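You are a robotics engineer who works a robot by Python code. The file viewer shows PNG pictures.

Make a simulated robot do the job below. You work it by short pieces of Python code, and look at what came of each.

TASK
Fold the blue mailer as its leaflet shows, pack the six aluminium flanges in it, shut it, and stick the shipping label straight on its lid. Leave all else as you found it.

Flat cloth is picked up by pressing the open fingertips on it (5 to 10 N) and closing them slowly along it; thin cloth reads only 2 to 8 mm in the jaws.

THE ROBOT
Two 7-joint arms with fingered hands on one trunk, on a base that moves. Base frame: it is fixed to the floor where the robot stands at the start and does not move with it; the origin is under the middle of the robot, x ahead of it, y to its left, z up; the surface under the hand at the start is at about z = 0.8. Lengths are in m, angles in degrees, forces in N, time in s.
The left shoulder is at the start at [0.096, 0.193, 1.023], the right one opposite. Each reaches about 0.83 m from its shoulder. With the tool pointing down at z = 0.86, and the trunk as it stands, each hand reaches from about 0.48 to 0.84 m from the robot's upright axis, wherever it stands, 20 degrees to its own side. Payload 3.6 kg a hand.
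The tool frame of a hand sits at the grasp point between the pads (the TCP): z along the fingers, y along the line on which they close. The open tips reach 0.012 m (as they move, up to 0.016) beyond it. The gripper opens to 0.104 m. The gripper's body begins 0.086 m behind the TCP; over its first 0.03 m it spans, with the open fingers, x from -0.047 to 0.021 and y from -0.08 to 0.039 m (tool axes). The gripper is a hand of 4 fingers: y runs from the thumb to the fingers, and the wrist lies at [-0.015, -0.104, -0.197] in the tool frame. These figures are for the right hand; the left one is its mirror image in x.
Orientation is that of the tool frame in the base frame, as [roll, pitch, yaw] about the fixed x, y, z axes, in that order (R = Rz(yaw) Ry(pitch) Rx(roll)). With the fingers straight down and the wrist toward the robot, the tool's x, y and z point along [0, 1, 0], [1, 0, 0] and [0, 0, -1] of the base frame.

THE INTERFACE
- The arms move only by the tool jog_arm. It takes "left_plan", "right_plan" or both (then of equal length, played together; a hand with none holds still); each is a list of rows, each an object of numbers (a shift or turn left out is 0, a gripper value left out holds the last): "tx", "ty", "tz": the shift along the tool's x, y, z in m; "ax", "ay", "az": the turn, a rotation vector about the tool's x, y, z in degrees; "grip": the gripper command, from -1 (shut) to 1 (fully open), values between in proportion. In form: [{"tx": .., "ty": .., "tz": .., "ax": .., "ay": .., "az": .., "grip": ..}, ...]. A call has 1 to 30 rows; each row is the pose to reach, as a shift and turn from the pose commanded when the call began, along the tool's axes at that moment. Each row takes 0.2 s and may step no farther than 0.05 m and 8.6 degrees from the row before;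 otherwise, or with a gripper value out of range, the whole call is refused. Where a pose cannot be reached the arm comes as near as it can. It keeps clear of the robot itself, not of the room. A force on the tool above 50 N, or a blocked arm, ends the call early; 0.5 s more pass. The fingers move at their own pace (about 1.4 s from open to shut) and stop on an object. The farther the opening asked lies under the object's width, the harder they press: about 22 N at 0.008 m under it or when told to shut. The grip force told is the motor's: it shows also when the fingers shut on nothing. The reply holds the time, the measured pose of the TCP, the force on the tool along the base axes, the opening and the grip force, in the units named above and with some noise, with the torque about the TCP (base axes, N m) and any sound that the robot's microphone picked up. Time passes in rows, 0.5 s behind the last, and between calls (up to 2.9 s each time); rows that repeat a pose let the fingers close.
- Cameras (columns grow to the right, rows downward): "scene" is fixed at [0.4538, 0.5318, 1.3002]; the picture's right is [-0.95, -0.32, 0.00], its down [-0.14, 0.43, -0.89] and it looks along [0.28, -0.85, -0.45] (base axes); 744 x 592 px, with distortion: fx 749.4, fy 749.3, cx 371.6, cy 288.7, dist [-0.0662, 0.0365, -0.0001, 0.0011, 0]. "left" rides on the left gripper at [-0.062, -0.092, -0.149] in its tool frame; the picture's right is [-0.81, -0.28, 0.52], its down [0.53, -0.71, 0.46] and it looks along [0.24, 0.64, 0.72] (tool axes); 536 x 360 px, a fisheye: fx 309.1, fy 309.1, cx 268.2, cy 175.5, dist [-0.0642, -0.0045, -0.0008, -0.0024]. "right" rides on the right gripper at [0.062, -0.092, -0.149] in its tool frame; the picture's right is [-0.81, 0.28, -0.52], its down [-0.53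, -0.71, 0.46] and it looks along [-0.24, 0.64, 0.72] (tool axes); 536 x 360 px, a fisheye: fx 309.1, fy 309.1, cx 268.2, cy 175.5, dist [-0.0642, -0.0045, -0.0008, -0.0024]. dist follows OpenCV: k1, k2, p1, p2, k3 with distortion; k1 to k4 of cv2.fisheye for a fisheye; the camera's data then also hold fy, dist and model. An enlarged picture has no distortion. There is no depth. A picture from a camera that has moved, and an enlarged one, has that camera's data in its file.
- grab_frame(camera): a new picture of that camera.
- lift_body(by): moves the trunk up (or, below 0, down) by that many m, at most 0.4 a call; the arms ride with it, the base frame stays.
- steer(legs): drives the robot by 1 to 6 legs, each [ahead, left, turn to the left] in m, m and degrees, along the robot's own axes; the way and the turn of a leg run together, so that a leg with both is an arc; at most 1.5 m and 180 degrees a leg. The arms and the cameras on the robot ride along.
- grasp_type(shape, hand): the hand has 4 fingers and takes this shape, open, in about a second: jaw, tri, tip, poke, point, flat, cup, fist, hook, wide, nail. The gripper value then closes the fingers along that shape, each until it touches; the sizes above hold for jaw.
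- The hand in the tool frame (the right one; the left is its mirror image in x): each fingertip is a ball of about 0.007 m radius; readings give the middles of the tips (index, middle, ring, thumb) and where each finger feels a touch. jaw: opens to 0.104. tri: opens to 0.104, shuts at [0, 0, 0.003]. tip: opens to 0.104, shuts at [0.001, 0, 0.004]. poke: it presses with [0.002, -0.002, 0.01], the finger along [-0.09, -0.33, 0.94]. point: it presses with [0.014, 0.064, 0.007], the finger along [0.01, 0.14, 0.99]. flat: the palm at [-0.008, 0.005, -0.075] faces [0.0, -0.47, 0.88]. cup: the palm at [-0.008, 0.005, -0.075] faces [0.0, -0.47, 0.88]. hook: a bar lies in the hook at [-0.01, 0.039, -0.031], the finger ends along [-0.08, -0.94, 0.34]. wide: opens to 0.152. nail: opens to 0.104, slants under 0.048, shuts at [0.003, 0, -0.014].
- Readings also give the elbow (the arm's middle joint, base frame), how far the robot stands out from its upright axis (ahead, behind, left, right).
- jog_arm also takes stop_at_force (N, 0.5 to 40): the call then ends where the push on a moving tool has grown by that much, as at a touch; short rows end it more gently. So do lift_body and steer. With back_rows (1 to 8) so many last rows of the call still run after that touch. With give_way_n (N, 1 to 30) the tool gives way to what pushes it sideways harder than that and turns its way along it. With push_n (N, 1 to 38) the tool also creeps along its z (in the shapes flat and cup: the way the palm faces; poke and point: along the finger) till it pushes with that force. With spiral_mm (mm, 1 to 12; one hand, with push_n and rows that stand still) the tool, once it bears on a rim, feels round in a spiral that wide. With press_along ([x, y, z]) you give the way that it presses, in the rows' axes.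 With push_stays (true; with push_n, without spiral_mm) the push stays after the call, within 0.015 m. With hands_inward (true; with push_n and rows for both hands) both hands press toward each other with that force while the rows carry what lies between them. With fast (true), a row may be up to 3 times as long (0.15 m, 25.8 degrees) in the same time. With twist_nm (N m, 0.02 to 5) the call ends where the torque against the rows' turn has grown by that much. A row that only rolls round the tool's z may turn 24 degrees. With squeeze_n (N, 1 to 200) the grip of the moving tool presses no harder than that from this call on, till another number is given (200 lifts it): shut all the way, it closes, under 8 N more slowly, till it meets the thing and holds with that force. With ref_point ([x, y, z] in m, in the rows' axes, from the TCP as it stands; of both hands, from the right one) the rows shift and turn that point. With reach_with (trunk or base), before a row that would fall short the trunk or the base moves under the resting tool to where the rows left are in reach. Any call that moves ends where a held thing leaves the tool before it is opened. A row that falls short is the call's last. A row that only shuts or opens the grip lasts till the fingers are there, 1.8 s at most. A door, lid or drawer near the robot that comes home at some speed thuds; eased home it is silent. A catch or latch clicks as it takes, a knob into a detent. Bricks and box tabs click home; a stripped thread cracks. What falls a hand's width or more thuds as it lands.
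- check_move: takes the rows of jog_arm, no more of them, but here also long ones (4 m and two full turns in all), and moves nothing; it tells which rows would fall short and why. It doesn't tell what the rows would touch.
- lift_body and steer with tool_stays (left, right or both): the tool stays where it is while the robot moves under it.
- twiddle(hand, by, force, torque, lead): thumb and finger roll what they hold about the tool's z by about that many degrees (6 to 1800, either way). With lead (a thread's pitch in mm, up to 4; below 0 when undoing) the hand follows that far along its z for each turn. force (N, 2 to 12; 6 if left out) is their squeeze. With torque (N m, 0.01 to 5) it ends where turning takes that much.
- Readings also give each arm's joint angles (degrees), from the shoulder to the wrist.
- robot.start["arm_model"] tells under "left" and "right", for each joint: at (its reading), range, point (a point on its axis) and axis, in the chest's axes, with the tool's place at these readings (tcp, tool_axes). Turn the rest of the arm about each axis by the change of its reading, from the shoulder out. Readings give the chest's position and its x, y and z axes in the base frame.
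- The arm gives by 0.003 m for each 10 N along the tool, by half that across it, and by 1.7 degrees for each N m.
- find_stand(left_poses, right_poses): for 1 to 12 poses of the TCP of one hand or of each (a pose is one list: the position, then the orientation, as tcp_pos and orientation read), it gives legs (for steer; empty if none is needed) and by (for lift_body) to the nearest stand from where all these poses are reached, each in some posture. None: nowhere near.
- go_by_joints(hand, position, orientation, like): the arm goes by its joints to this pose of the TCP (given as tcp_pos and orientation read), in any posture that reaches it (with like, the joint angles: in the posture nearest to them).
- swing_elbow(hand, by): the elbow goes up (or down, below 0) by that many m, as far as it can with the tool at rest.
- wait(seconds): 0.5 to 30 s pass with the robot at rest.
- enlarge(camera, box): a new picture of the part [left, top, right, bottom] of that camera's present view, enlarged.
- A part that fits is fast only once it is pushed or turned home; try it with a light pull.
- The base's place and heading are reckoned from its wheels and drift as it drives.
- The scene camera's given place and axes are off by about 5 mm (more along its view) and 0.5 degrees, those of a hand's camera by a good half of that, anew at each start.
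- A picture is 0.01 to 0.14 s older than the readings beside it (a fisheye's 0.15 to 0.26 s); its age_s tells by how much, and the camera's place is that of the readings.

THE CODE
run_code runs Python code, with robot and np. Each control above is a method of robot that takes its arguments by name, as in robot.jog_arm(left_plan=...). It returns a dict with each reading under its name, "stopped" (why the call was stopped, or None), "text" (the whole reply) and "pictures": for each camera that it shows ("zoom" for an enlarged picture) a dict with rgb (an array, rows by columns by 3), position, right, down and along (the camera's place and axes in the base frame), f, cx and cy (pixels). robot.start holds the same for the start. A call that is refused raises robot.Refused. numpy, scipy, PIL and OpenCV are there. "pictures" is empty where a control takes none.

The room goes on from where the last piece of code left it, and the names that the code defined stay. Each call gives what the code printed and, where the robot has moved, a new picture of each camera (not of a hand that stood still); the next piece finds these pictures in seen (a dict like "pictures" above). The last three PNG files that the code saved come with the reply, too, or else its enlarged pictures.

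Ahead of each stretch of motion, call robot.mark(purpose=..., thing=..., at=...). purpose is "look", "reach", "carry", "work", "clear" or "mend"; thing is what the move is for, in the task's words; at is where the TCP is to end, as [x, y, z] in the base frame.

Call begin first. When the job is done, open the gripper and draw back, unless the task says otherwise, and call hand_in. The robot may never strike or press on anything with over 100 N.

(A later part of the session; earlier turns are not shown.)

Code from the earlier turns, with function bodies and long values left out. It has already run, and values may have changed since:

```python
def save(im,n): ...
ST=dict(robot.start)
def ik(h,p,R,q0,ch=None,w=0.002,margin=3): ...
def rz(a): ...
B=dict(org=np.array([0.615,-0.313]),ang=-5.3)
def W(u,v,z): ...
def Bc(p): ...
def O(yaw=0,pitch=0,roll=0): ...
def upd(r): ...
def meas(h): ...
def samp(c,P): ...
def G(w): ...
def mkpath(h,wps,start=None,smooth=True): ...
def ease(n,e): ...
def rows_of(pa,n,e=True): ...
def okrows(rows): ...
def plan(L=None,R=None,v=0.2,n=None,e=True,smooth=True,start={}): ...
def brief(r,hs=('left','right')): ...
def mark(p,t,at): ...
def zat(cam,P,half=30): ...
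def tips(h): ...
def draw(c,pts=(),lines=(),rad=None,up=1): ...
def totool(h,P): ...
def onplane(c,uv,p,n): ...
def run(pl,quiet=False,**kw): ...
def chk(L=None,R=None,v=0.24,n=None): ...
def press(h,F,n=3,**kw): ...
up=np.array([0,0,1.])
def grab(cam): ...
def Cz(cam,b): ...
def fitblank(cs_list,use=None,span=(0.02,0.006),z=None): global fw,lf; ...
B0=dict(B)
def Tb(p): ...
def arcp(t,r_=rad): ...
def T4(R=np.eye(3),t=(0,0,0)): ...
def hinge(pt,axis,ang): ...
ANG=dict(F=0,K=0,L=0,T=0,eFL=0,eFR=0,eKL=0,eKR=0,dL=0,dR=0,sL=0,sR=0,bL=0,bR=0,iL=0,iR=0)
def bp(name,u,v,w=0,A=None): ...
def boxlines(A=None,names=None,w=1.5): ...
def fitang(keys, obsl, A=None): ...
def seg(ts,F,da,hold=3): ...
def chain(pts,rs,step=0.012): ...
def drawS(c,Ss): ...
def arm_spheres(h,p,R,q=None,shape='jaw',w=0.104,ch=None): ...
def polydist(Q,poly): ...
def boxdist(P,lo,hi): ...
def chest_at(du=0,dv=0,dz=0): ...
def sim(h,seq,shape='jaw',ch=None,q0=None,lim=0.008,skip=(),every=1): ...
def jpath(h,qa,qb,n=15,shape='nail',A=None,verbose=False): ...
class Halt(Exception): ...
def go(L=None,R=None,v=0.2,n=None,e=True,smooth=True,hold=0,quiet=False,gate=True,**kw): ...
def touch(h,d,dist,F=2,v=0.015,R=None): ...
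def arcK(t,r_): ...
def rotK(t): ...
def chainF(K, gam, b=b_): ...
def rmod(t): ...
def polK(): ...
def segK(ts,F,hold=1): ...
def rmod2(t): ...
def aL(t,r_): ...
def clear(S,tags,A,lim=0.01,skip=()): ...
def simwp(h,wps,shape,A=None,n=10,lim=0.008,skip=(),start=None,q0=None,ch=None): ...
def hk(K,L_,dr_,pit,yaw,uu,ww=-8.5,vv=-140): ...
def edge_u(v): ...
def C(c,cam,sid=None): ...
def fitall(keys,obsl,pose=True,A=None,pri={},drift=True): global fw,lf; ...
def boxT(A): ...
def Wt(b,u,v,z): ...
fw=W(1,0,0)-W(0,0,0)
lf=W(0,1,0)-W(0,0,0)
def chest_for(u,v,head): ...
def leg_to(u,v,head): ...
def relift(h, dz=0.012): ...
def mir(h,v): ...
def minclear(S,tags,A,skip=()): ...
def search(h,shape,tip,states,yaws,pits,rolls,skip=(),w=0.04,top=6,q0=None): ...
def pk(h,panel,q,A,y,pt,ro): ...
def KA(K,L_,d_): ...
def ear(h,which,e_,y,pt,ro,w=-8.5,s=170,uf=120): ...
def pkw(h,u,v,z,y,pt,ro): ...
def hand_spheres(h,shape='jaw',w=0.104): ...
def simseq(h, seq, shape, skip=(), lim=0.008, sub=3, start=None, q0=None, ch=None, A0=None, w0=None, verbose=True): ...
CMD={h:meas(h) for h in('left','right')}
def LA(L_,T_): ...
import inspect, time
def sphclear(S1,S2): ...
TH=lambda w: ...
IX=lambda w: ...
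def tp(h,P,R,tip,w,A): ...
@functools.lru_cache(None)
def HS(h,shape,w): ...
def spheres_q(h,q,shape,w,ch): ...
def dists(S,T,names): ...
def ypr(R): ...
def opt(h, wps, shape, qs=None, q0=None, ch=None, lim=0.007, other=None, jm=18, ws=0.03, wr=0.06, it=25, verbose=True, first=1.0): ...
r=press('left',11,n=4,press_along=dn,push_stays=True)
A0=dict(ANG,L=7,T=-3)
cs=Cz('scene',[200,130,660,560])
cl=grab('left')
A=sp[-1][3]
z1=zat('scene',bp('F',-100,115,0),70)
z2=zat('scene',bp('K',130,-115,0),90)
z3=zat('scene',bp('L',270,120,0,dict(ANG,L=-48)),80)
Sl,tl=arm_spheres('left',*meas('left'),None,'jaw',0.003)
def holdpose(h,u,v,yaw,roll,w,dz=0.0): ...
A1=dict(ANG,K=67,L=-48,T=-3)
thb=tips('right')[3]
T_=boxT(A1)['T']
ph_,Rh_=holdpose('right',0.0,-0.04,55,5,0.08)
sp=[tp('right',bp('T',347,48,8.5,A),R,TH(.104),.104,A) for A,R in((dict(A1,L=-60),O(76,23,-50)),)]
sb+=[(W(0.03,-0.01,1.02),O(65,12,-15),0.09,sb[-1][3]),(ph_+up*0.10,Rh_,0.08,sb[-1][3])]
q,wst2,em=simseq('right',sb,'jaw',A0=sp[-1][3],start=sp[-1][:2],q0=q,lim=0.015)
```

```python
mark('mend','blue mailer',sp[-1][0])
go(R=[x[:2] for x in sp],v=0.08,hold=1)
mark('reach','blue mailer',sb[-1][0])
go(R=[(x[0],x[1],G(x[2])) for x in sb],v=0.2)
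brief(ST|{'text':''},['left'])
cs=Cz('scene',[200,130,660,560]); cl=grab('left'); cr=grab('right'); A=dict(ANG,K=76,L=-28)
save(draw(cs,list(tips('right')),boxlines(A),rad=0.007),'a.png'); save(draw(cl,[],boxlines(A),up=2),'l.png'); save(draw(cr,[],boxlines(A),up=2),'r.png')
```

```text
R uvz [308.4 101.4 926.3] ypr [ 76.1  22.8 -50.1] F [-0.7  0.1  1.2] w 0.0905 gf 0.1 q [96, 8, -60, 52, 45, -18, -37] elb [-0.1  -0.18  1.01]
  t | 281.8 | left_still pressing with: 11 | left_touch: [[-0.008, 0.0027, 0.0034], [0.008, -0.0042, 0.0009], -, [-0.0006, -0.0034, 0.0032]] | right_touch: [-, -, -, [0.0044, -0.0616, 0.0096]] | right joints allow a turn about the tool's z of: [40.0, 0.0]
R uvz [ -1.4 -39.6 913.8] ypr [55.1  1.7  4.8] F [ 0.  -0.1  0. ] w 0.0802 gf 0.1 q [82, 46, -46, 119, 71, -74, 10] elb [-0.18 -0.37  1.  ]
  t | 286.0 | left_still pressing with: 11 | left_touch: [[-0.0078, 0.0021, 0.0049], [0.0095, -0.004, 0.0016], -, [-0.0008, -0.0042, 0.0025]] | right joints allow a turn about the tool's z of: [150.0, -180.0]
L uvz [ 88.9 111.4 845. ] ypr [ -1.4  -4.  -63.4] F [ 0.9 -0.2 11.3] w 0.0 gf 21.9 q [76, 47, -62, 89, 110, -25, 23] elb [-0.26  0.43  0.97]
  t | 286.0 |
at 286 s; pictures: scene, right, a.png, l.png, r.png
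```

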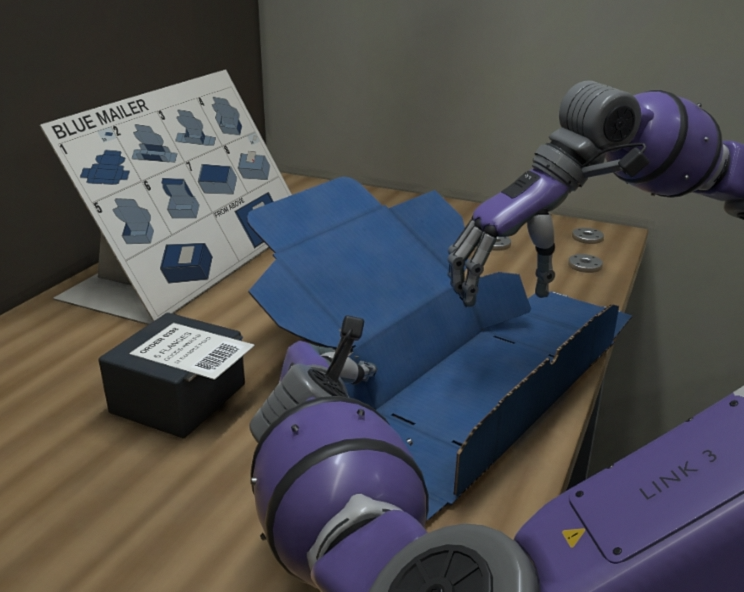

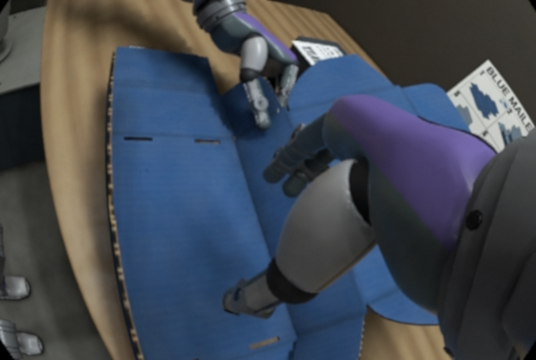

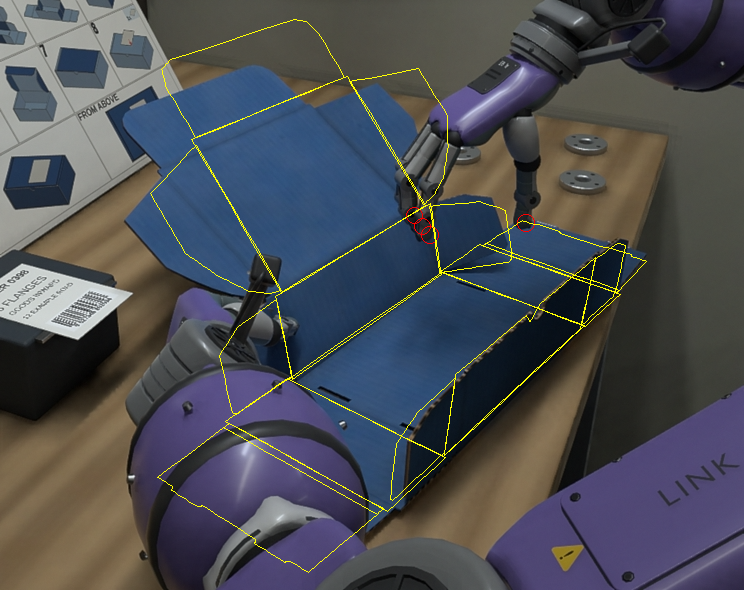

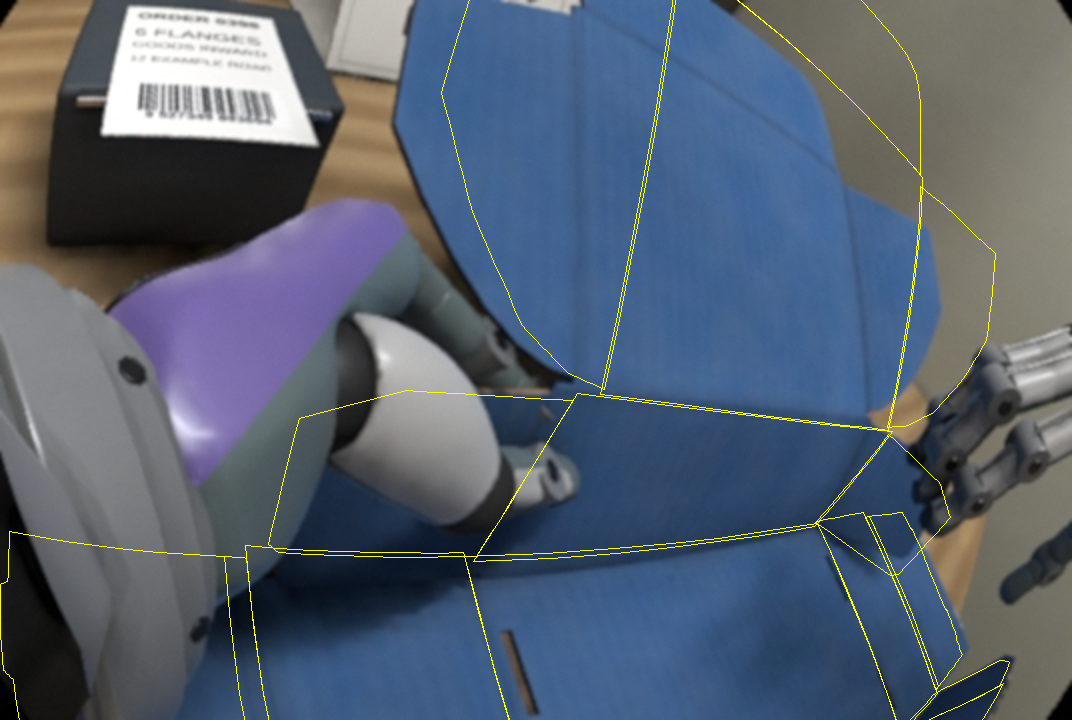

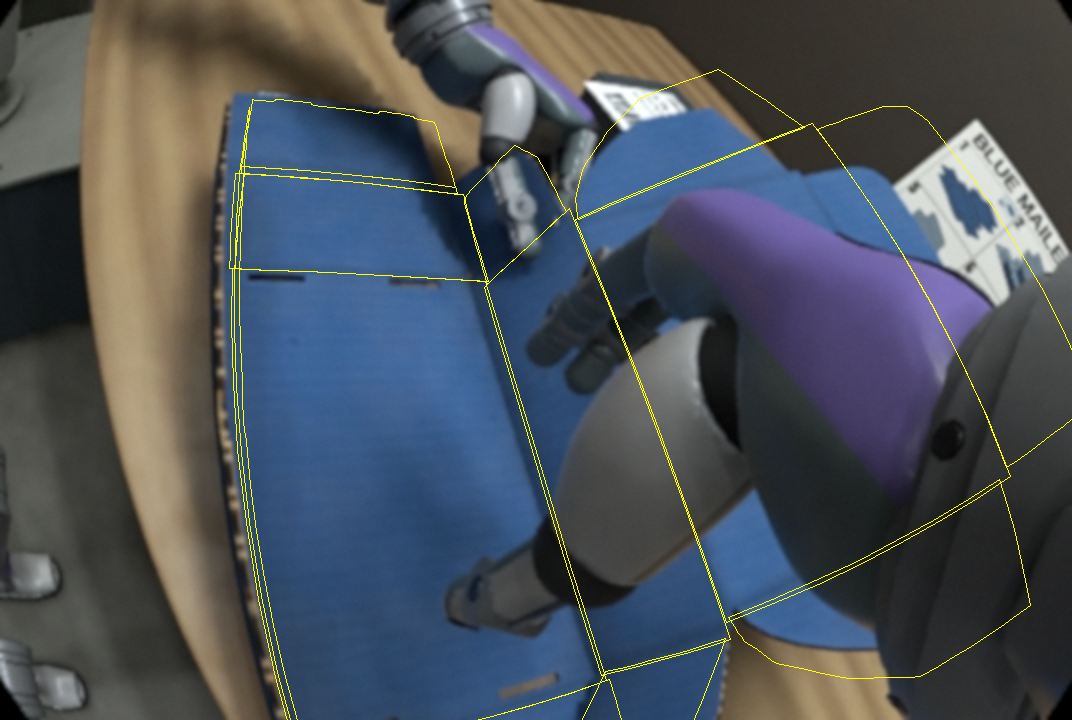

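```python
ANG.update(K=68,L=-37,T=0)
mark('reach','blue mailer',ph_)
go(R=[(ph_+up*0.016,Rh_)],v=0.2)
touch('right',-up,0.03,F=3,v=0.025)
press('right',20,n=3,push_stays=True)
print(ST['right_touch'])
relift('left')
pl0,Rl0=CMD['left']
mark('clear','blue mailer',pl0+lf*0.09)
go(L=[(pl0+up*0.004,Rl0,G(0.05))],n=3,e=False)
go(L=[(pl0+up*0.010+lf*0.04-fw*0.006,Rl0),(pl0+up*0.02+lf*0.10-fw*0.008,Rl0)],v=0.18)
z1=zat('scene',bp('F',-100,115,0),70); z2=zat('scene',bp('K',130,-115,0),90); z3=zat('scene',bp('L',230,100,0,dict(ANG,K=76)),120)
save(z1['rgb'],'a.png'); save(z2['rgb'],'b.png'); save(z3['rgb'],'c.png')
```

```text
R uvz [ -0.5 -39.3 831.9] ypr [55.1  1.7  4.8] F [0.1 0.  0. ] w 0.0787 gf 0.1 q [72, 46, -50, 115, 64, -65, 4] elb [-0.21 -0.38  0.97]
  t | 288.0 | left_still pressing with: 11 | left_touch: [[-0.0073, 0.0018, 0.0052], [0.0083, -0.0037, 0.0015], -, [-0.0014, -0.0044, 0.0039]] | right joints allow a turn about the tool's z of: [80.0, -180.0]
R uvz [ -1.3 -41.2 815.5] ypr [55.1  1.5  4.8] F [-0.2 -0.6 -0.4] w 0.0786 gf 0.0 q [72, 46, -52, 114, 63, -63, 4] elb [-0.21 -0.37  0.97]
  t | 289.6 | left_still pressing with: 11 | left_touch: [[-0.0083, 0.0019, 0.0051], [0.0086, -0.0048, 0.001], -, [-0.0006, -0.0036, 0.0028]] | right joints allow a turn about the tool's z of: [80.0, -180.0] | stopped in row 5 (right hand): the force on the tool changed by as much as was asked; the commanded pose now lies on the row's line, as far along as the tool got
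R uvz [  1.8 -37.6 814.5] ypr [55.2  1.3  4.5] F [ 0.6  1.7 18.4] w 0.0805 gf 0.1 q [72, 45, -52, 114, 62, -63, 4] elb [-0.21 -0.37  0.96]
  t | 290.4 | left_mean force: [1.12, -0.53, 11.32] | left_still pressing with: 11 | left_touch: [[-0.0077, 0.0024, 0.0041], [0.0089, -0.0044, 0.002], -, [-0.0014, -0.0038, 0.003]] | right_mean force: [0.45, 0.58, 12.95] | right_still pressing with: 20 | right_touch: [-, [-0.0158, 0.0472, 0.0113], -, [-0.006, -0.054, 0.0097]] | right joints allow a turn about the tool's z of: [80.0, -180.0]
[None, [-0.0158, 0.0472, 0.0113], None, [-0.006, -0.054, 0.0097]]
L uvz [ 86.4 112.6 843.2] ypr [ -1.7  -3.8 -63. ] F [ 0.3 -0.1 -0.1] w 0.0492 gf 0.1 q [76, 47, -62, 89, 109, -25, 23] elb [-0.26  0.43  0.97]
  t | 292.2 | right_still pressing with: 20 | right_touch: [-, [-0.0147, 0.0469, 0.0119], -, [-0.0059, -0.0546, 0.0093]] | left joints allow a turn about the tool's z of: [80.0, -130.0]
L uvz [ 80.5 212.3 859.5] ypr [ -1.7  -3.8 -63. ] F [-0.3  0.5 -0.2] w 0.0493 gf 0.2 q [70, 54, -48, 84, 122, -39, 7] elb [-0.29  0.45  0.99]
  t | 293.5 | right_still pressing with: 20 | right_touch: [-, [-0.0149, 0.0475, 0.0127], -, [-0.0066, -0.0541, 0.0095]] | left joints allow a turn about the tool's z of: [70.0, -130.0]
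at 293 s; pictures: scene, right, left, a.png, b.png, c.png
```

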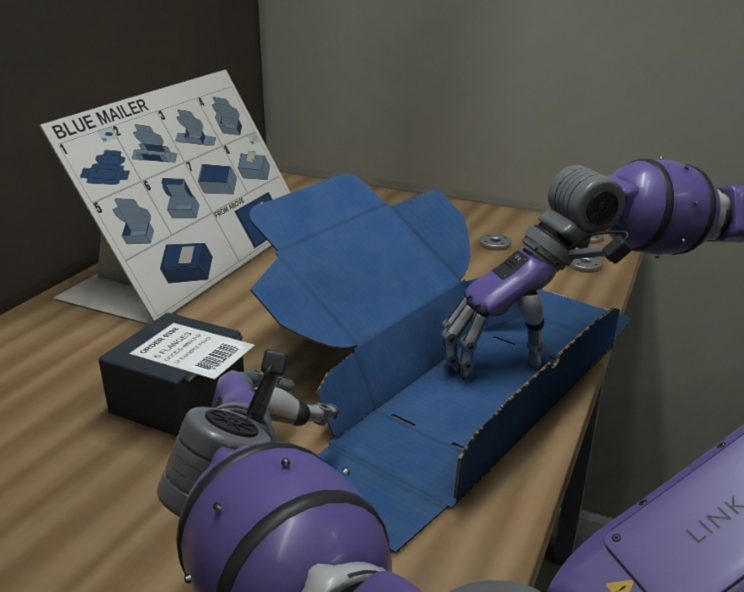

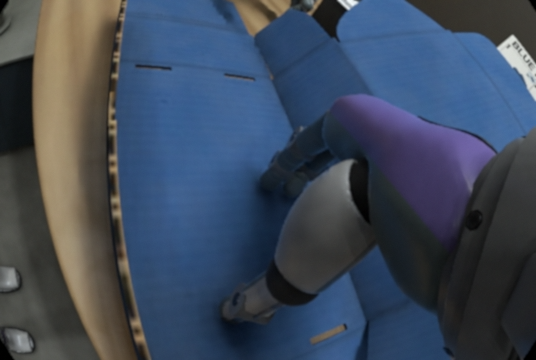

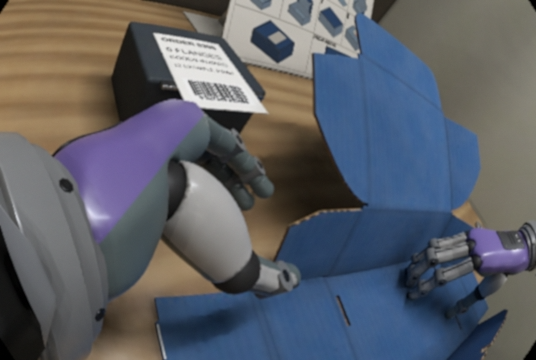

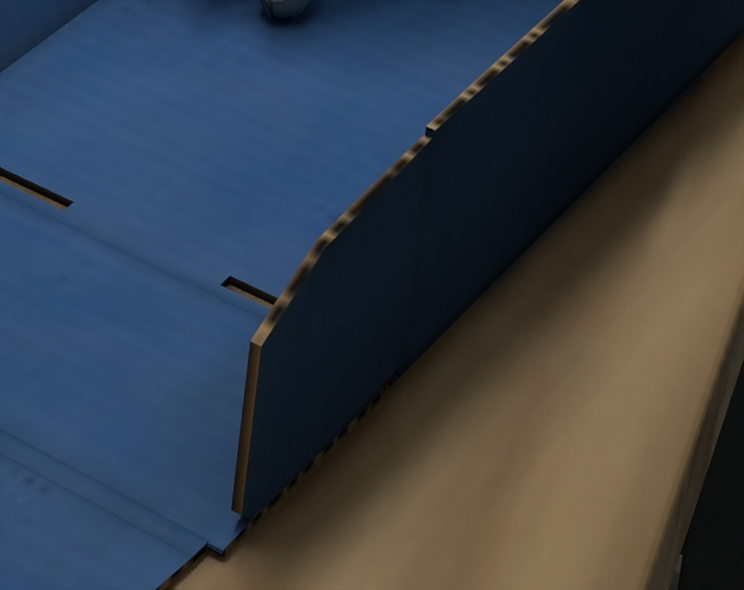

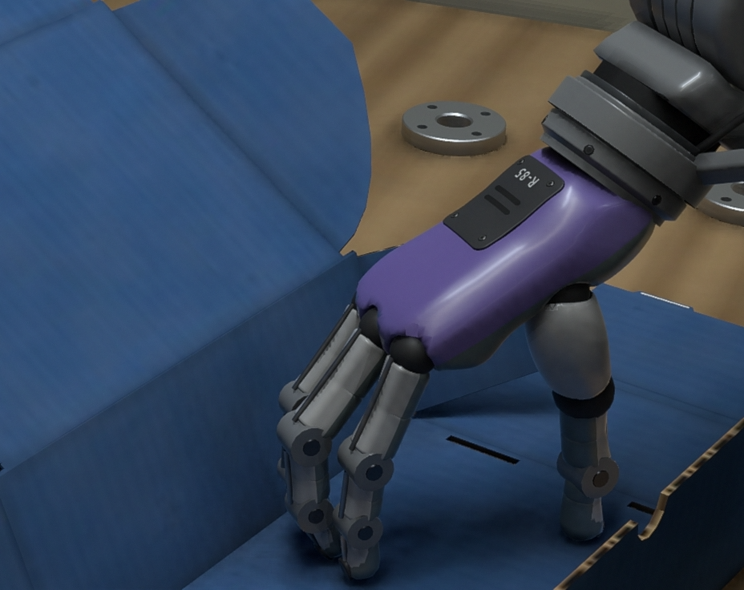

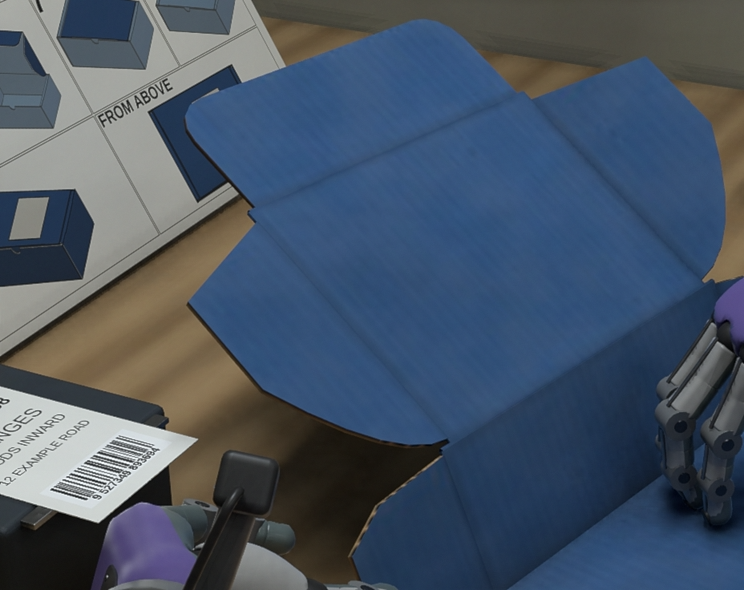

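```python
z5=zat('scene',bp('floor',40,180,0),80); save(z5['rgb'],'d.png')
obs=[(z1,(430,128),'F',(-151,115,0)),(z1,(256,344),'eFL',(-133,186.7,0)),(z1,(222,552),'sL',(-77.5,193,0)),
(z2,(353,253),'K',(151.5,-115,0)),(z2,(415,414),'K',(77,-115,1.5)),
(z3,(250,211),'L',(298,107,1.5)),(z3,(524,93),'L',(298,-107,1.5)),(z3,(188,303),'dL',(270,172,1.5)),(z3,(645,58),'dR',(270,-172,1.5)),(z3,(711,279),'K',(151.5,-115,0)),(z3,(443,446),'K',(151.5,115,0)),(z3,(351,555),'eKL',(133,186.7,0))]
fitall(['F','K','L','dL','dR','eKL'],obs,drift=False)
print(Tb(W(0,0,0.8)),B['ang']-B0['ang'])
cs=Cz('scene',[200,130,660,560]); cl=grab('left')
save(draw(cs,list(tips('right'))+list(tips('left')),boxlines(ANG),rad=0.007),'a.png'); save(draw(cl,list(tips('right')),boxlines(ANG),up=2,rad=.007),'l.png')
```

```text
{'F': 87.3, 'K': 63.9, 'L': -31.3, 'dL': 0.1, 'dR': 34.6, 'eKL': 2.3} pose [ 0.5597 -0.2199] -20.87 soff [-0.0017 -0.0059 -0.0095] res mm [0.5 0.7 0.2 1.3 1.6 1.3 1.1 0.3 0.  0.4 2.2 0.1]
[-0.0665  0.0884  0.8   ] -15.533814230561315
at 293 s; pictures: d.png, a.png, l.png
```

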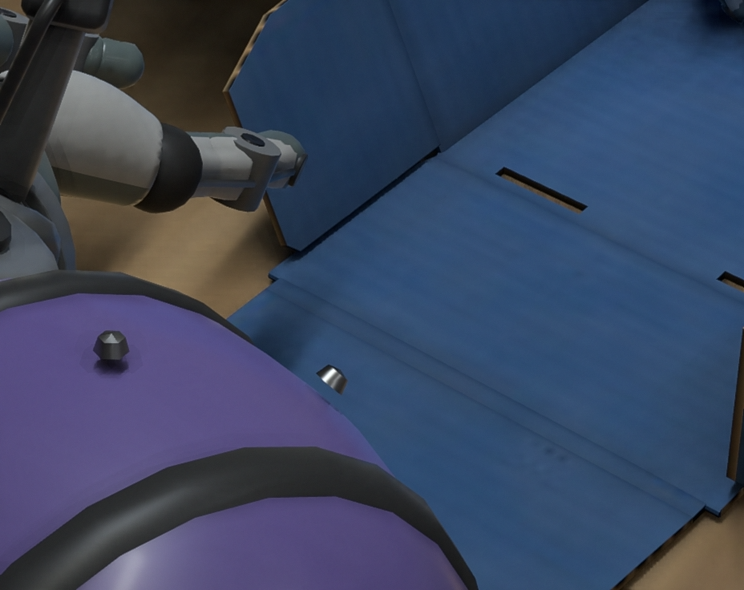

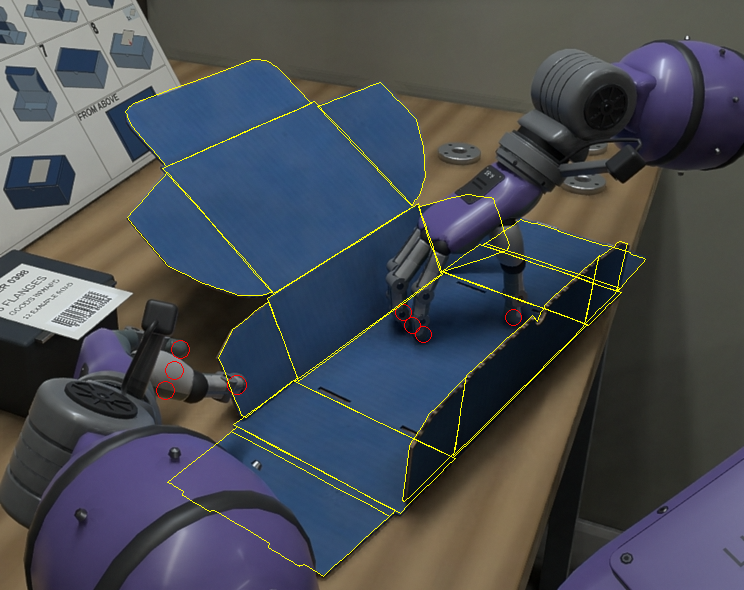

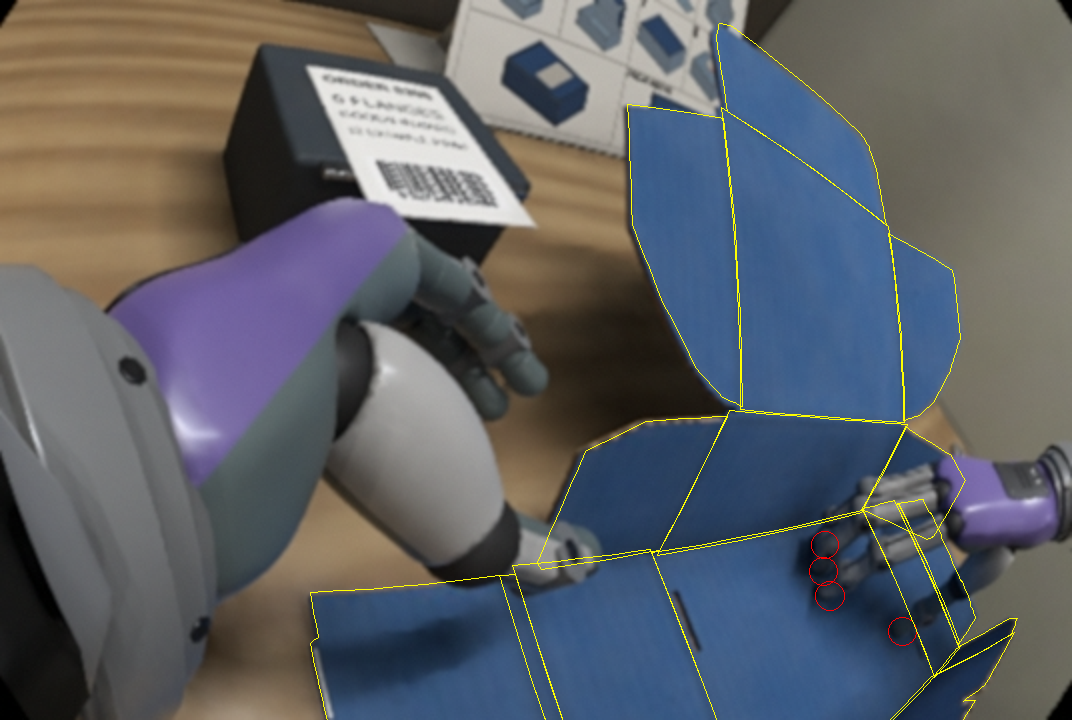

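```python
ANG['eKR']=52
def T2W(u,v,z): return np.r_[B0['org'],0]+rz(B0['ang'])@np.array([u,v,z])
def setB(org,ang):
    global fw,lf
    B['org']=np.array(org[:2],float); B['ang']=float(ang); fw=W(1,0,0)-W(0,0,0); lf=W(0,1,0)-W(0,0,0)
Bnow=(B['org'].copy(),B['ang'])
MD=lambda w:np.array([-0.011,(w/2+0.008),0.0042]); RG=lambda w:np.array([-0.027,(w/2+0.008),0.0004])
Ae=dict(ANG,K=88,L=-30,eKL=92,eKR=92,eFL=92,eFR=92)
def raise_wps(h,A):
    sg=1 if h=='left' else -1; n='L' if sg>0 else 'R'; o=[]
    for s_,d in((0,0),(15,4),(35,8),(60,9),(90,10)):
        A2=dict(A); A2.update({'s'+n:s_,'b'+n:d,'i'+n:d}); o.append(dict(P=bp('i'+n,-66,sg*240,-10.5,A2),tip=TH(.104),A=A2,Ri=O(-sg*25,62,0),skip=[('thumb','i'+n)],R0=O(-sg*20,65,0),wR=0.05))
    return o
def roll_wps(h,A):
    sg=1 if h=='left' else -1; n='L' if sg>0 else 'R'; o=[]
    for s_,b_,i_,w,pt in((60,0,0,.07,45),(90,12,10,.07,45),(90,35,25,.07,38),(90,62,28,.066,25),(90,90,30,.06,8),(90,90,60,.035,0),(90,90,88,.011,0)):
        A2=dict(A); A2.update({'s'+n:s_,'b'+n:b_,'i'+n:i_}); o.append(dict(P=bp('i'+n,0,sg*(255 if i_<50 else 245),-8.5,A2),tip=MD(w),w=w,A=A2,R0=O(-sg*90,pt,0),wR=0.3,skip=[(t,'i'+n) for t in('index','ring','middle')]+[('thumb','s'+n)]))
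    return o
setB(T2W(-0.136,0.11,0),B0['ang'])
for st in((-0.454,0.143,-13),(-0.46,0.08,-5)):
    ch=chest_for(*st); print('stand',st,Tb(W(st[0],st[1],0)).round(3))
    for h in('left','right'):
        print(h,'raise'); opt(h,raise_wps(h,Ae),'jaw',q0=[60,50,-30,100,90,-40,0],ch=ch,first=0.2,it=8,jm=12)
        print(h,'roll'); opt(h,roll_wps(h,Ae),'jaw',q0=[60,60,-30,100,100,-50,-40],ch=ch,first=0.2,it=8,jm=12)
setB(*Bnow)
```

```text
stand (-0.454, 0.143, -13) [-0.59   0.253  0.   ]
left raise
0 [-57. 224. 847.] [-56.  70.  30.] [-1, 52, -31, 123, 57, 51, -47] err 0.2 pen 0.0
1 [-61. 223. 886.] [-64.  73.  42.] [-9, 43, -20, 129, 49, 45, -47] err 0.1 pen 0.0
2 [-72. 205. 931.] [-107.   76.   89.] [-8, 32, -18, 129, 31, 47, -42] err 0.1 pen 0.0
3 [-84. 161. 963.] [-135.   68.  131.] [-1, 14, -25, 123, 15, 54, -51] err 0.0 pen 0.0
4 [-77.  92. 978.] [-110.   67.   97.] [-2, 6, -27, 133, 1, 27, -42] err 0.1 pen 0.0
cost 47.6
left roll
0 [-11. 228. 888.] [-90.  45.  -0.] [29, 47, 3, 107, 124, -69, -74] err 0.0 pen 0.0
1 [-11. 138. 909.] [-90.  45.   0.] [39, 41, -9, 113, 113, -60, -62] err 0.0 pen 0.0
2 [-11. 108. 893.] [-90.  38.  -0.] [45, 40, -17, 115, 101, -59, -53] err 0.0 pen 0.0
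3 [-11.  96. 874.] [-90.  25.  -0.] [53, 40, -26, 116, 87, -63, -39] err 0.0 pen 0.0
4 [-11.  98. 854.] [-90.   9.  -0.] [63, 38, -35, 116, 75, -74, -27] err 0.0 pen 0.0
5 [-11. 107. 844.] [-90.   1.  -0.] [67, 38, -39, 116, 72, -79, -24] err 0.0 pen 0.2
6 [-11. 115. 835.] [-90.   1.   0.] [65, 38, -39, 115, 71, -79, -25] err 0.3 pen 0.8
cost 3.2
right raise
0 [ -43. -233.  845.] [17. 64.  2.] [30, 73, -42, 100, 53, 48, 7] err 0.0 pen 0.0
1 [ -45. -231.  884.] [18. 66.  2.] [28, 78, -40, 106, 59, 49, 4] err 0.0 pen 0.0
2 [ -49. -214.  930.] [15. 70.  4.] [26, 83, -38, 115, 67, 51, -4] err 0.0 pen 0.0
3 [ -50. -174.  966.] [12. 72.  6.] [26, 84, -37, 126, 78, 50, -16] err 0.1 pen 0.0
4 [ -47. -109.  979.] [15. 68.  7.] [31, 79, -37, 135, 88, 38, -30] err 0.1 pen 0.0
cost 2.0
right roll
0 [ -13. -228.  888.] [87. 43. -1.] [94, 46, -67, 39, 152, -105, -107] err 0.0 pen 0.0
1 [ -11. -138.  909.] [90. 45. -0.] [89, 48, -63, 63, 152, -91, -98] err 0.0 pen 0.0
2 [ -11. -108.  893.] [90. 38.  0.] [88, 49, -63, 73, 145, -82, -93] err 0.0 pen 0.0
3 [-11. -96. 874.] [90. 25.  0.] [92, 50, -67, 81, 133, -76, -86] err 0.0 pen 0.0
4 [-11. -98. 854.] [90.  9.  0.] [97, 49, -73, 88, 118, -72, -74] err 0.0 pen 0.0
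5 [ -11. -107.  844.] [90.  1.  0.] [100, 49, -76, 90, 112, -73, -70] err 0.0 pen 0.2
6 [ -11. -115.  835.] [90.  1. -0.] [99, 49, -76, 89, 112, -72, -72] err 0.3 pen 0.8
cost 4.4
stand (-0.46, 0.08, -5) [-0.596  0.19   0.   ]
left raise
0 [-47. 224. 844.] [-40.  63.   7.] [9, 68, -35, 123, 66, 44, -31] err 0.5 pen 0.0
1 [-50. 222. 883.] [-45.  65.  12.] [-3, 67, -19, 129, 63, 39, -30] err 1.5 pen 0.0
2 [-55. 205. 930.] [-48.  71.   9.] [-6, 61, -8, 132, 49, 33, -13] err 0.4 pen 0.0
3 [-61. 167. 967.] [-62.  77.  16.] [3, 58, -12, 134, 37, 31, -1] err 0.4 pen 0.0
4 [-66. 108. 983.] [-75.  83.  30.] [12, 41, -21, 134, 26, 24, -2] err 0.1 pen 0.0
cost 30.0
left roll
0 [-11. 228. 888.] [-90.  45.  -0.] [42, 49, -9, 95, 129, -77, -79] err 0.0 pen 0.0
1 [-11. 138. 909.] [-90.  45.   0.] [48, 43, -17, 104, 120, -66, -68] err 0.0 pen 0.0
2 [-11. 108. 893.] [-90.  38.  -0.] [53, 41, -23, 107, 110, -64, -61] err 0.0 pen 0.0
3 [-11.  96. 874.] [-90.  25.  -0.] [60, 41, -31, 110, 97, -66, -49] err 0.0 pen 0.0
4 [-11.  98. 854.] [-90.   9.  -0.] [69, 39, -40, 111, 83, -74, -36] err 0.0 pen 0.0
5 [-11. 107. 844.] [-90.   1.  -0.] [72, 39, -44, 111, 79, -78, -33] err 0.0 pen 0.2
6 [-11. 115. 835.] [-90.   1.   0.] [71, 39, -43, 110, 79, -78, -35] err 0.3 pen 0.8
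cost 3.0
right raise
0 [ -44. -232.  845.] [20. 64.  1.] [13, 77, -34, 110, 65, 53, -10] err 0.1 pen 0.0
1 [ -47. -233.  885.] [15. 69.  4.] [12, 82, -35, 116, 73, 60, -15] err 0.1 pen 0.0
2 [ -51. -218.  931.] [ 1. 73. 14.] [12, 84, -37, 125, 81, 67, -24] err 0.3 pen 0.0
3 [ -52. -177.  967.] [ 1. 75. 16.] [13, 84, -34, 134, 85, 63, -33] err 0.4 pen 0.0
4 [ -52. -110.  981.] [16. 73. 10.] [15, 75, -28, 138, 83, 45, -36] err 0.2 pen 0.0
cost 4.9
right roll
0 [ -11. -228.  888.] [89. 45.  0.] [66, 47, -19, 61, 131, -103, -90] err 0.0 pen 0.0
1 [ -11. -138.  909.] [90. 45. -0.] [61, 43, -18, 81, 129, -91, -79] err 0.0 pen 0.0
2 [ -11. -108.  893.] [90. 38.  0.] [60, 42, -20, 87, 121, -86, -75] err 0.0 pen 0.0
3 [-11. -96. 874.] [90. 25.  0.] [63, 43, -25, 94, 109, -84, -68] err 0.0 pen 0.0
4 [-11. -98. 854.] [90.  9.  0.] [69, 43, -33, 99, 96, -85, -59] err 0.0 pen 0.0
5 [ -11. -107.  844.] [90.  1.  0.] [71, 44, -37, 100, 91, -87, -56] err 0.0 pen 0.2
6 [ -11. -115.  835.] [90.  1. -0.] [71, 45, -37, 99, 91, -86, -58] err 0.3 pen 0.8
cost 3.0
at 293 s; pictures: none, as the robot has not moved
```

```python
def side_wps(h,A,tipf=RG,az=50):
    sg=1 if h=='left' else -1; n='L' if sg>0 else 'R'; o=[]
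    for s_,d,u_,vv,w,ya,pt,wR in((0,0,-63,262,.012,az,66,.03),(14,4,-63,262,.015,az,64,.03),(32,8,-40,258,.03,az+12,58,.03),(58,9,-12,255,.055,az+28,50,.05)):
        A2=dict(A); A2.update({'s'+n:s_,'b'+n:d,'i'+n:d}); o.append(dict(P=bp('i'+n,u_,sg*vv,-10.5 if s_==0 else -8.5,A2),tip=tipf(w),w=w,A=A2,R0=O(-sg*ya,pt,0),wR=wR,skip=[(t,'i'+n) for t in('index','ring','middle')]))
    return o+roll_wps(h,A)[1:3]
setB(T2W(-0.136,0.11,0),B0['ang'])
for st in((-0.454,0.143,-13),(-0.47,0.075,-7)):
    ch=chest_for(*st); print('stand',st,Tb(W(st[0],st[1],0)).round(3))
    for h in('left','right'):
      for tf in(RG,):
        print(h); opt(h,side_wps(h,Ae,tf),'jaw',q0=[50,60,-30,90,100,-30,-40],ch=ch,first=0.2,it=12,jm=12)
setB(*Bnow)
```

```text
stand (-0.454, 0.143, -13) [-0.59   0.253  0.   ]
left
0 [-89. 258. 774.] [-86.  66.  19.] [7, 11, 25, 95, 126, -86, -111] err 0.3 pen 0.0
1 [-89. 258. 819.] [-91.  63.  19.] [6, 15, 27, 105, 125, -84, -102] err 0.4 pen 0.0
2 [-67. 241. 861.] [-88.  55.   9.] [9, 28, 21, 114, 123, -73, -87] err 0.1 pen 0.0
3 [-41. 201. 894.] [-83.  49.   3.] [15, 41, 9, 120, 120, -57, -73] err 0.0 pen 0.0
4 [-11. 138. 909.] [-90.  45.   0.] [38, 40, -8, 114, 112, -60, -61] err 0.0 pen 0.0
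5 [-11. 107. 892.] [-90.  38.   0.] [44, 39, -16, 114, 101, -59, -54] err 0.0 pen 0.0
cost 7.3
right
0 [ -89. -252.  778.] [53. 60. -1.] [36, 39, 4, 58, 137, -91, -107] err 0.0 pen 0.0
1 [ -90. -250.  823.] [58. 58. -2.] [35, 43, 5, 67, 138, -90, -101] err 0.1 pen 0.0
2 [ -70. -233.  863.] [67. 55. -3.] [44, 45, 0, 69, 135, -92, -93] err 0.0 pen 0.0
3 [ -43. -199.  894.] [79. 50. -2.] [59, 42, -10, 67, 130, -99, -87] err 0.0 pen 0.0
4 [ -11. -138.  909.] [89. 45. -0.] [72, 35, -20, 65, 123, -103, -83] err 0.0 pen 0.0
5 [ -11. -107.  893.] [90. 38.  0.] [70, 34, -22, 72, 118, -98, -80] err 0.0 pen 0.0
cost 2.0
stand (-0.47, 0.075, -7) [-0.606  0.185  0.   ]
left
0 [-91. 260. 779.] [-71.  60.  -1.] [14, 20, 25, 90, 122, -89, -96] err 0.1 pen 0.0
1 [-91. 259. 823.] [-76.  60.   2.] [14, 23, 26, 97, 124, -88, -90] err 0.0 pen 0.0
2 [-69. 239. 863.] [-79.  56.   2.] [17, 31, 20, 104, 126, -79, -83] err 0.0 pen 0.0
3 [-41. 202. 894.] [-84.  51.   1.] [27, 38, 9, 106, 122, -75, -74] err 0.0 pen 0.0
4 [-11. 138. 909.] [-90.  45.   0.] [45, 37, -7, 104, 115, -73, -66] err 0.0 pen 0.0
5 [-11. 107. 892.] [-90.  38.   0.] [49, 38, -15, 106, 108, -69, -61] err 0.0 pen 0.0
cost 2.2
right
0 [ -89. -252.  778.] [55. 59. -2.] [22, 36, 12, 76, 135, -81, -105] err 0.1 pen 0.0
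1 [ -90. -251.  823.] [61. 58. -3.] [22, 40, 13, 83, 136, -80, -99] err 0.1 pen 0.0
2 [ -70. -234.  863.] [69. 55. -3.] [31, 44, 8, 85, 135, -82, -91] err 0.0 pen 0.0
3 [ -43. -199.  894.] [79. 50. -2.] [47, 43, -3, 82, 130, -88, -83] err 0.0 pen 0.0
4 [ -11. -138.  909.] [89. 45. -0.] [63, 37, -15, 78, 123, -93, -77] err 0.0 pen 0.0
5 [ -11. -107.  892.] [90. 38. -0.] [63, 36, -19, 83, 117, -89, -74] err 0.0 pen 0.0
cost 2.0
at 293 s; pictures: none, as the robot has not moved
```

```python
Bnew=(T2W(-0.136,0.12,0),B0['ang']); STAND=(-0.464,0.08,-7)
setB(*Bnew); chN=chest_for(*STAND)
pH,RH=holdpose('left',-0.028,0.02,-80,10,0.104); print(ypr(RH))
qH,e,_=ik('left',pH,RH,np.array([70,40,-40,110,80,-70,-30.]),chN); print(qH.round(0),e)
SH,tH=spheres_q('left',qH,'jaw',0.104,chN)[2:]
print('holder vs K122',clear(SH,tH,dict(ANG,K=122,L=-27,eKR=0),0.02,skip=('floor','table')))
def unfold_wps(A):
    return [dict(P=bp('eKR',120,-172,w_,A2),tip=TH(.07),w=.07,A=A2,Ri=O(10,-10,55)) for A2,w_ in((dict(A),22),(dict(A,K=62,eKR=30),8.5),(dict(A,K=59,eKR=0),8.5),(dict(A,K=58,eKR=-28),8.5))]
def K_wps(A):
    return [dict(P=bp('K',132,-100,w_,A2),tip=IX(.07),w=.07,A=A2,Ri=O(5,A2['K']-100,60)) for A2,w_ in((dict(A,eKR=0),-20),(dict(A,K=80,eKR=0),-8.5),(dict(A,K=100,L=-29,eKR=0),-8.5),(dict(A,K=122,L=-27,eKR=0),-8.5))]
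t0=time.time()
sq,Q=opt('right',unfold_wps(ANG)+K_wps(ANG),'jaw',q0=[60,55,-40,90,110,-40,-20],ch=chN,first=0.2,it=14,other=SH,jm=12); print(time.time()-t0)
def ear_wps(h,which,A,tipf,angs=(0,30,60,90,122),uf=122,s=170,Ri=None):
    sg=1 if h=='left' else -1; n='e'+which+('L' if sg>0 else 'R'); o=[]
    for i,e_ in enumerate(angs):
        A2=dict(A); A2[n]=e_
        if e_>15: A2[which]=max(A2[which],89.5)
        o.append(dict(P=bp(n,uf if which=='K' else -uf,sg*s,-18 if i==0 else -8.5,A2),tip=tipf,w=0.0,A=A2,Ri=Ri or O(-sg*75,28,0)))
    return o
A3=dict(ANG,K=88,L=-30,eKR=0)
sq,Q=opt('right',ear_wps('right','K',A3,IX(0)),'jaw',q0=Q[-1],ch=chN,first=0.2,it=14,other=SH,jm=12)
sq,Q=opt('right',ear_wps('right','F',dict(A3,eKR=92),RG(0)),'jaw',q0=Q[-1],ch=chN,first=0.5,it=14,other=SH,jm=12)
setB(*Bnow)
```

```text
[-80.       0.9322  10.    ]
[ 66.  29. -51. 119.  47. -75. -12.] 4.138626275643651e-06
holder vs K122 {'thumb/F': 16}
0 [  85. -134.  861.] [  1. -10.  38.] [84, 52, -56, 91, 85, -53, 36] err 1.0 pen 1.7
1 [ 107. -155.  862.] [ 9.  5. 32.] [82, 52, -54, 89, 89, -45, 14] err 3.1 pen 2.3
2 [ 133. -162.  846.] [16.  2. 41.] [85, 40, -49, 61, 107, -60, -12] err 0.2 pen 0.5
3 [ 157. -159.  832.] [16.  3. 50.] [88, 29, -44, 36, 114, -68, -26] err 0.0 pen 0.1
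4 [  81. -112.  859.] [  8. -28.  53.] [88, 42, -57, 72, 105, -68, 29] err 0.0 pen 0.0
5 [  54. -115.  857.] [12. -7. 50.] [75, 51, -50, 88, 106, -52, 13] err 0.1 pen 0.3
6 [  37. -117.  848.] [15. 10. 45.] [61, 55, -41, 97, 107, -41, -4] err 0.1 pen 0.3
7 [  22. -122.  835.] [24. 24. 38.] [48, 49, -26, 96, 111, -45, -30] err 0.1 pen 0.2
cost 40.0
5.139554738998413
0 [  97. -179.  844.] [54. 34. 16.] [73, 36, -27, 57, 116, -76, -71] err 0.0 pen 0.0
1 [  58. -176.  844.] [55. 34. 18.] [66, 40, -25, 67, 119, -76, -68] err 0.1 pen 0.0
2 [  34. -159.  844.] [52. 35. 20.] [59, 44, -23, 78, 120, -69, -64] err 0.0 pen 0.0
3 [  22. -133.  844.] [45. 35. 22.] [51, 46, -22, 90, 119, -57, -57] err 0.0 pen 0.0
4 [  24. -102.  844.] [34. 36. 23.] [44, 47, -23, 102, 111, -40, -46] err 0.1 pen 0.4
cost 1.2
0 [-124. -169.  844.] [71. 31.  4.] [20, 59, 1, 111, 124, -66, -76] err 0.0 pen 0.0
1 [ -84. -165.  841.] [76. 37. -5.] [28, 52, -2, 104, 123, -69, -83] err 0.1 pen 0.1
2 [ -61. -151.  843.] [78. 34. -1.] [41, 51, -13, 99, 120, -72, -78] err 0.1 pen 0.1
3 [ -46. -136.  845.] [100.  36.   5.] [66, 39, -28, 74, 120, -101, -85] err 0.3 pen 0.3
4 [ -44. -107.  863.] [75. 29. 56.] [84, 28, -52, 44, 134, -113, -57] err 7.8 pen 6.9
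cost 164.8
at 293 s; pictures: none, as the robot has not moved
```

```python
setB(*Bnew)
def unfold_wps(A):
    return [dict(P=bp('eKR',122,-171,w_,A2),tip=RG(0),w=0.,A=A2,Ri=O(80,25,0)) for A2,w_ in((dict(A),20),(dict(A,K=62,eKR=30),8.5),(dict(A,K=59,eKR=0),8.5),(dict(A,K=58,eKR=-28),8.5))]
def K_wps(A,w=0.,Ri=None):
    return [dict(P=bp('K',132,-102,w_,A2),tip=IX(w),w=w,A=A2,Ri=O(45,A2['K']-80,55)) for A2,w_ in((dict(A,eKR=0),-18),(dict(A,K=80,eKR=0),-8.5),(dict(A,K=100,L=-29,eKR=0),-8.5),(dict(A,K=122,L=-27,eKR=0),-8.5))]
sq,Q=opt('right',unfold_wps(ANG),'jaw',q0=[60,45,-20,80,120,-70,-70],ch=chN,first=0.2,it=14,other=SH,jm=12)
sq,Q=opt('right',K_wps(ANG),'jaw',q0=Q[-1],ch=chN,first=0.4,it=20,other=SH,jm=12)
def earF_wps(h,A,uf=122):
    sg=1 if h=='left' else -1; n='eF'+('L' if sg>0 else 'R'); o=[]
    for e_,tf,s,w_ in((0,RG,170,-18),(30,RG,172,-8.5),(60,RG,174,-8.5),(92,IX,158,-8.5),(122,IX,162,-8.5)):
        A2=dict(A); A2[n]=e_
        if e_>15: A2['F']=max(A2['F'],89.5)
        o.append(dict(P=bp(n,-uf,sg*s,w_,A2),tip=tf(0),w=0.0,A=A2,Ri=O(-sg*75,28,0)))
    return o
sq,Q=opt('right',earF_wps('right',dict(A3,eKR=92)),'jaw',q0=[44,47,-23,102,111,-40,-46],ch=chN,first=0.5,it=14,other=SH,jm=12)
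setB(*Bnow)
```

```text
0 [  18. -135.  865.] [77. 30.  3.] [65, 44, -28, 84, 115, -77, -70] err 0.0 pen 0.0
1 [  38. -160.  855.] [75. 28.  2.] [68, 43, -28, 78, 113, -78, -73] err 0.1 pen 0.2
2 [  64. -170.  842.] [73. 28.  1.] [70, 41, -29, 70, 111, -77, -76] err 0.0 pen 0.0
3 [  88. -166.  827.] [71. 27. -0.] [73, 37, -30, 65, 109, -75, -79] err 0.0 pen 0.0
cost 0.2
0 [ 115. -112.  842.] [38. -7. 47.] [102, 14, -53, 12, 107, -89, -36] err 2.3 pen 3.1
1 [  96. -112.  853.] [55.  0. 40.] [105, 12, -52, 10, 104, -97, -54] err 2.7 pen 2.7
2 [  80. -110.  856.] [75. 22. 24.] [93, 23, -44, 35, 110, -98, -73] err 0.2 pen 0.6
3 [  60. -109.  851.] [95. 36.  6.] [88, 23, -37, 37, 115, -104, -94] err 0.1 pen 0.2
cost 62.4
0 [-124. -167.  845.] [65. 37. 10.] [19, 55, 3, 107, 128, -69, -76] err 0.1 pen 0.0
1 [ -83. -166.  842.] [71. 41.  1.] [29, 50, -2, 100, 125, -71, -82] err 0.2 pen 0.0
2 [ -57. -152.  842.] [78. 38. -1.] [41, 49, -12, 95, 123, -74, -82] err 0.3 pen 0.0
3 [ -28. -130.  846.] [88. 39. -4.] [54, 42, -19, 85, 121, -83, -85] err 0.4 pen 1.3
4 [ -25. -104.  846.] [103.  41.  -7.] [64, 36, -26, 74, 122, -95, -92] err 0.3 pen 0.5
cost 3.9
at 293 s; pictures: none, as the robot has not moved
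```

```python
setB(*Bnew); leg=leg_to(*STAND); pN=W(STAND[0],STAND[1],0); hN=B['ang']+STAND[2]
pLf,RLf=W(-0.050,0.0,0.822),O(-87,0,-8); pRf,RRf=W(0.03,-0.24,0.93),O(20,0,35)
setB(*Bnow); x,y,hd=ST['robot x, y, heading']
def unride(p,R): M=rz(hd-hN); return M@(p-pN)+[x,y,0],M@R
pL0,RL0=unride(pLf,RLf); pR0,RR0=unride(pRf,RRf); print(leg,Bc(pL0),ypr(RL0),Bc(pR0),ypr(RR0))
relift('right')
sl=[(W(0.055,0.225,0.915),O(-25,0,-45),0.06,ANG),(W(-0.01,0.14,0.945),O(-60,0,-18),0.085,ANG),(pL0+up*0.075+fw*0.008,RL0,0.104,ANG),(pL0,RL0,0.104,ANG)]
sr=[(CMD['right'][0]+up*0.04,CMD['right'][1],0.08,ANG),(W(-0.005,-0.12,0.93),O(45,0,15),0.08,ANG),(pR0,RR0,0.08,ANG)]
ql,wl,_=simseq('left',sl,'jaw',lim=0.012); qr,wr_,_=simseq('right',sr,'jaw',lim=0.012,skip=('floor','table'))
def pairclear(sl,sr,shl='jaw',shr='jaw',n=12):
    pl=mkpath('left',[x[:2] for x in sl],CMD['left']); pr=mkpath('right',[x[:2] for x in sr],CMD['right']); ql=np.array(ST['left_joint angles'],float); qr=np.array(ST['right_joint angles'],float); o=[]
    for t in np.linspace(0,0.9999,n):
        a=(pl['fp'](np.array([t*pl['L']]))[0],pl['fr'](t*pl['L']).as_matrix()); b=(pr['fp'](np.array([t*pr['L']]))[0],pr['fr'](t*pr['L']).as_matrix())
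        ql=ik('left',*a,ql)[0]; qr=ik('right',*b,qr)[0]; o.append(round(1000*sphclear(arm_spheres('left',*a,ql,shl,.104)[0],arm_spheres('right',*b,qr,shr,.104)[0])))
    return o
print(pairclear(sl,sr))
```

```text
[-0.07297277855461667, -0.04621912050732923, 5.866889056592175] [-0.0542  0.0085  0.822 ] [-77.3331  -0.      -8.    ] [ 0.0649 -0.2147  0.93  ] [29.6669 -0.     35.    ]
left ikerr 0.0000 [88, 32, -71, 107, 79, -63, -12] {'thumb/F': (1, 4.0), 'index/floor': (11, 4.0), 'middle/floor': (7, 4.0), 'ring/floor': (9, 4.0), 'thumb/floor': (11, 4.0), 'middle/table': (11, 4.0)}
right ikerr 0.0000 [75, 59, -32, 86, 105, -73, -4] {}
[182, 199, 193, 196, 201, 201, 192, 183, 162, 125, 133, 180]
at 293 s; pictures: none, as the robot has not moved
```

```python
setB(*Bnew); pLf=W(-0.043,0.0,0.822); setB(*Bnow)
pL0,RL0=unride(pLf,RLf)
sl[2]=(pL0+up*0.075+fw*0.008,RL0,0.104,ANG); sl[3]=(pL0,RL0,0.104,ANG)
ql,wl,_=simseq('left',sl,'jaw',lim=0.006); assert not wl
mark('reach','blue mailer',pL0)
go(L=[(x[0],x[1],G(x[2])) for x in sl],R=[x[:2] for x in sr],v=0.22)
mark('carry','blue mailer',pLf)
r=upd(robot.steer(legs=[leg])); brief(r)
for h in('left','right'): CMD[h]=meas(h)
print(Tb(np.r_[ST['robot x, y, heading'][:2],0]),ST['robot x, y, heading'][2]-B0['ang'])
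```

```text
left ikerr 0.0000 [89, 32, -71, 105, 80, -63, -13] {}
L uvz [ 80.9 222.5 880.1] ypr [-10.1  -1.6 -56.8] F [ 0.6 -0.8 -0.2] w 0.0565 gf 0.1 q [75, 56, -50, 83, 121, -47, 3] elb [-0.27  0.47  1.  ]
R uvz [  2.5 -36.3 831.6] ypr [53.9  1.7  5. ] F [ 0.6 -0.1 -0.4] w 0.0811 gf 0.1 q [73, 46, -50, 115, 64, -65, 5] elb [-0.21 -0.37  0.97]
  t | 294.5 | left joints allow a turn about the tool's z of: [70.0, -140.0] | right joints allow a turn about the tool's z of: [80.0, -180.0] | stopped in row 4 (right hand): the held thing left the tool; the commanded pose is now the measured one
Traceback (most recent call last):
  File "code116", line 7, in <module>
    go(L=[(x[0],x[1],G(x[2])) for x in sl],R=[x[:2] for x in sr],v=0.22)
    ~~^^^^^^^^^^^^^^^^^^^^^^^^^^^^^^^^^^^^^^^^^^^^^^^^^^^^^^^^^^^^^^^^^^
  File "code46", line 10, in go
    if r['stopped'] and 'stop_at_force' not in kw: raise Halt(r['stopped'])
                                                   ^^^^^^^^^^^^^^^^^^^^^^^^
Halt: stopped in row 4 (right hand): the held thing left the tool; the commanded pose is now the measured one
at 295 s; pictures: scene, right, left
```

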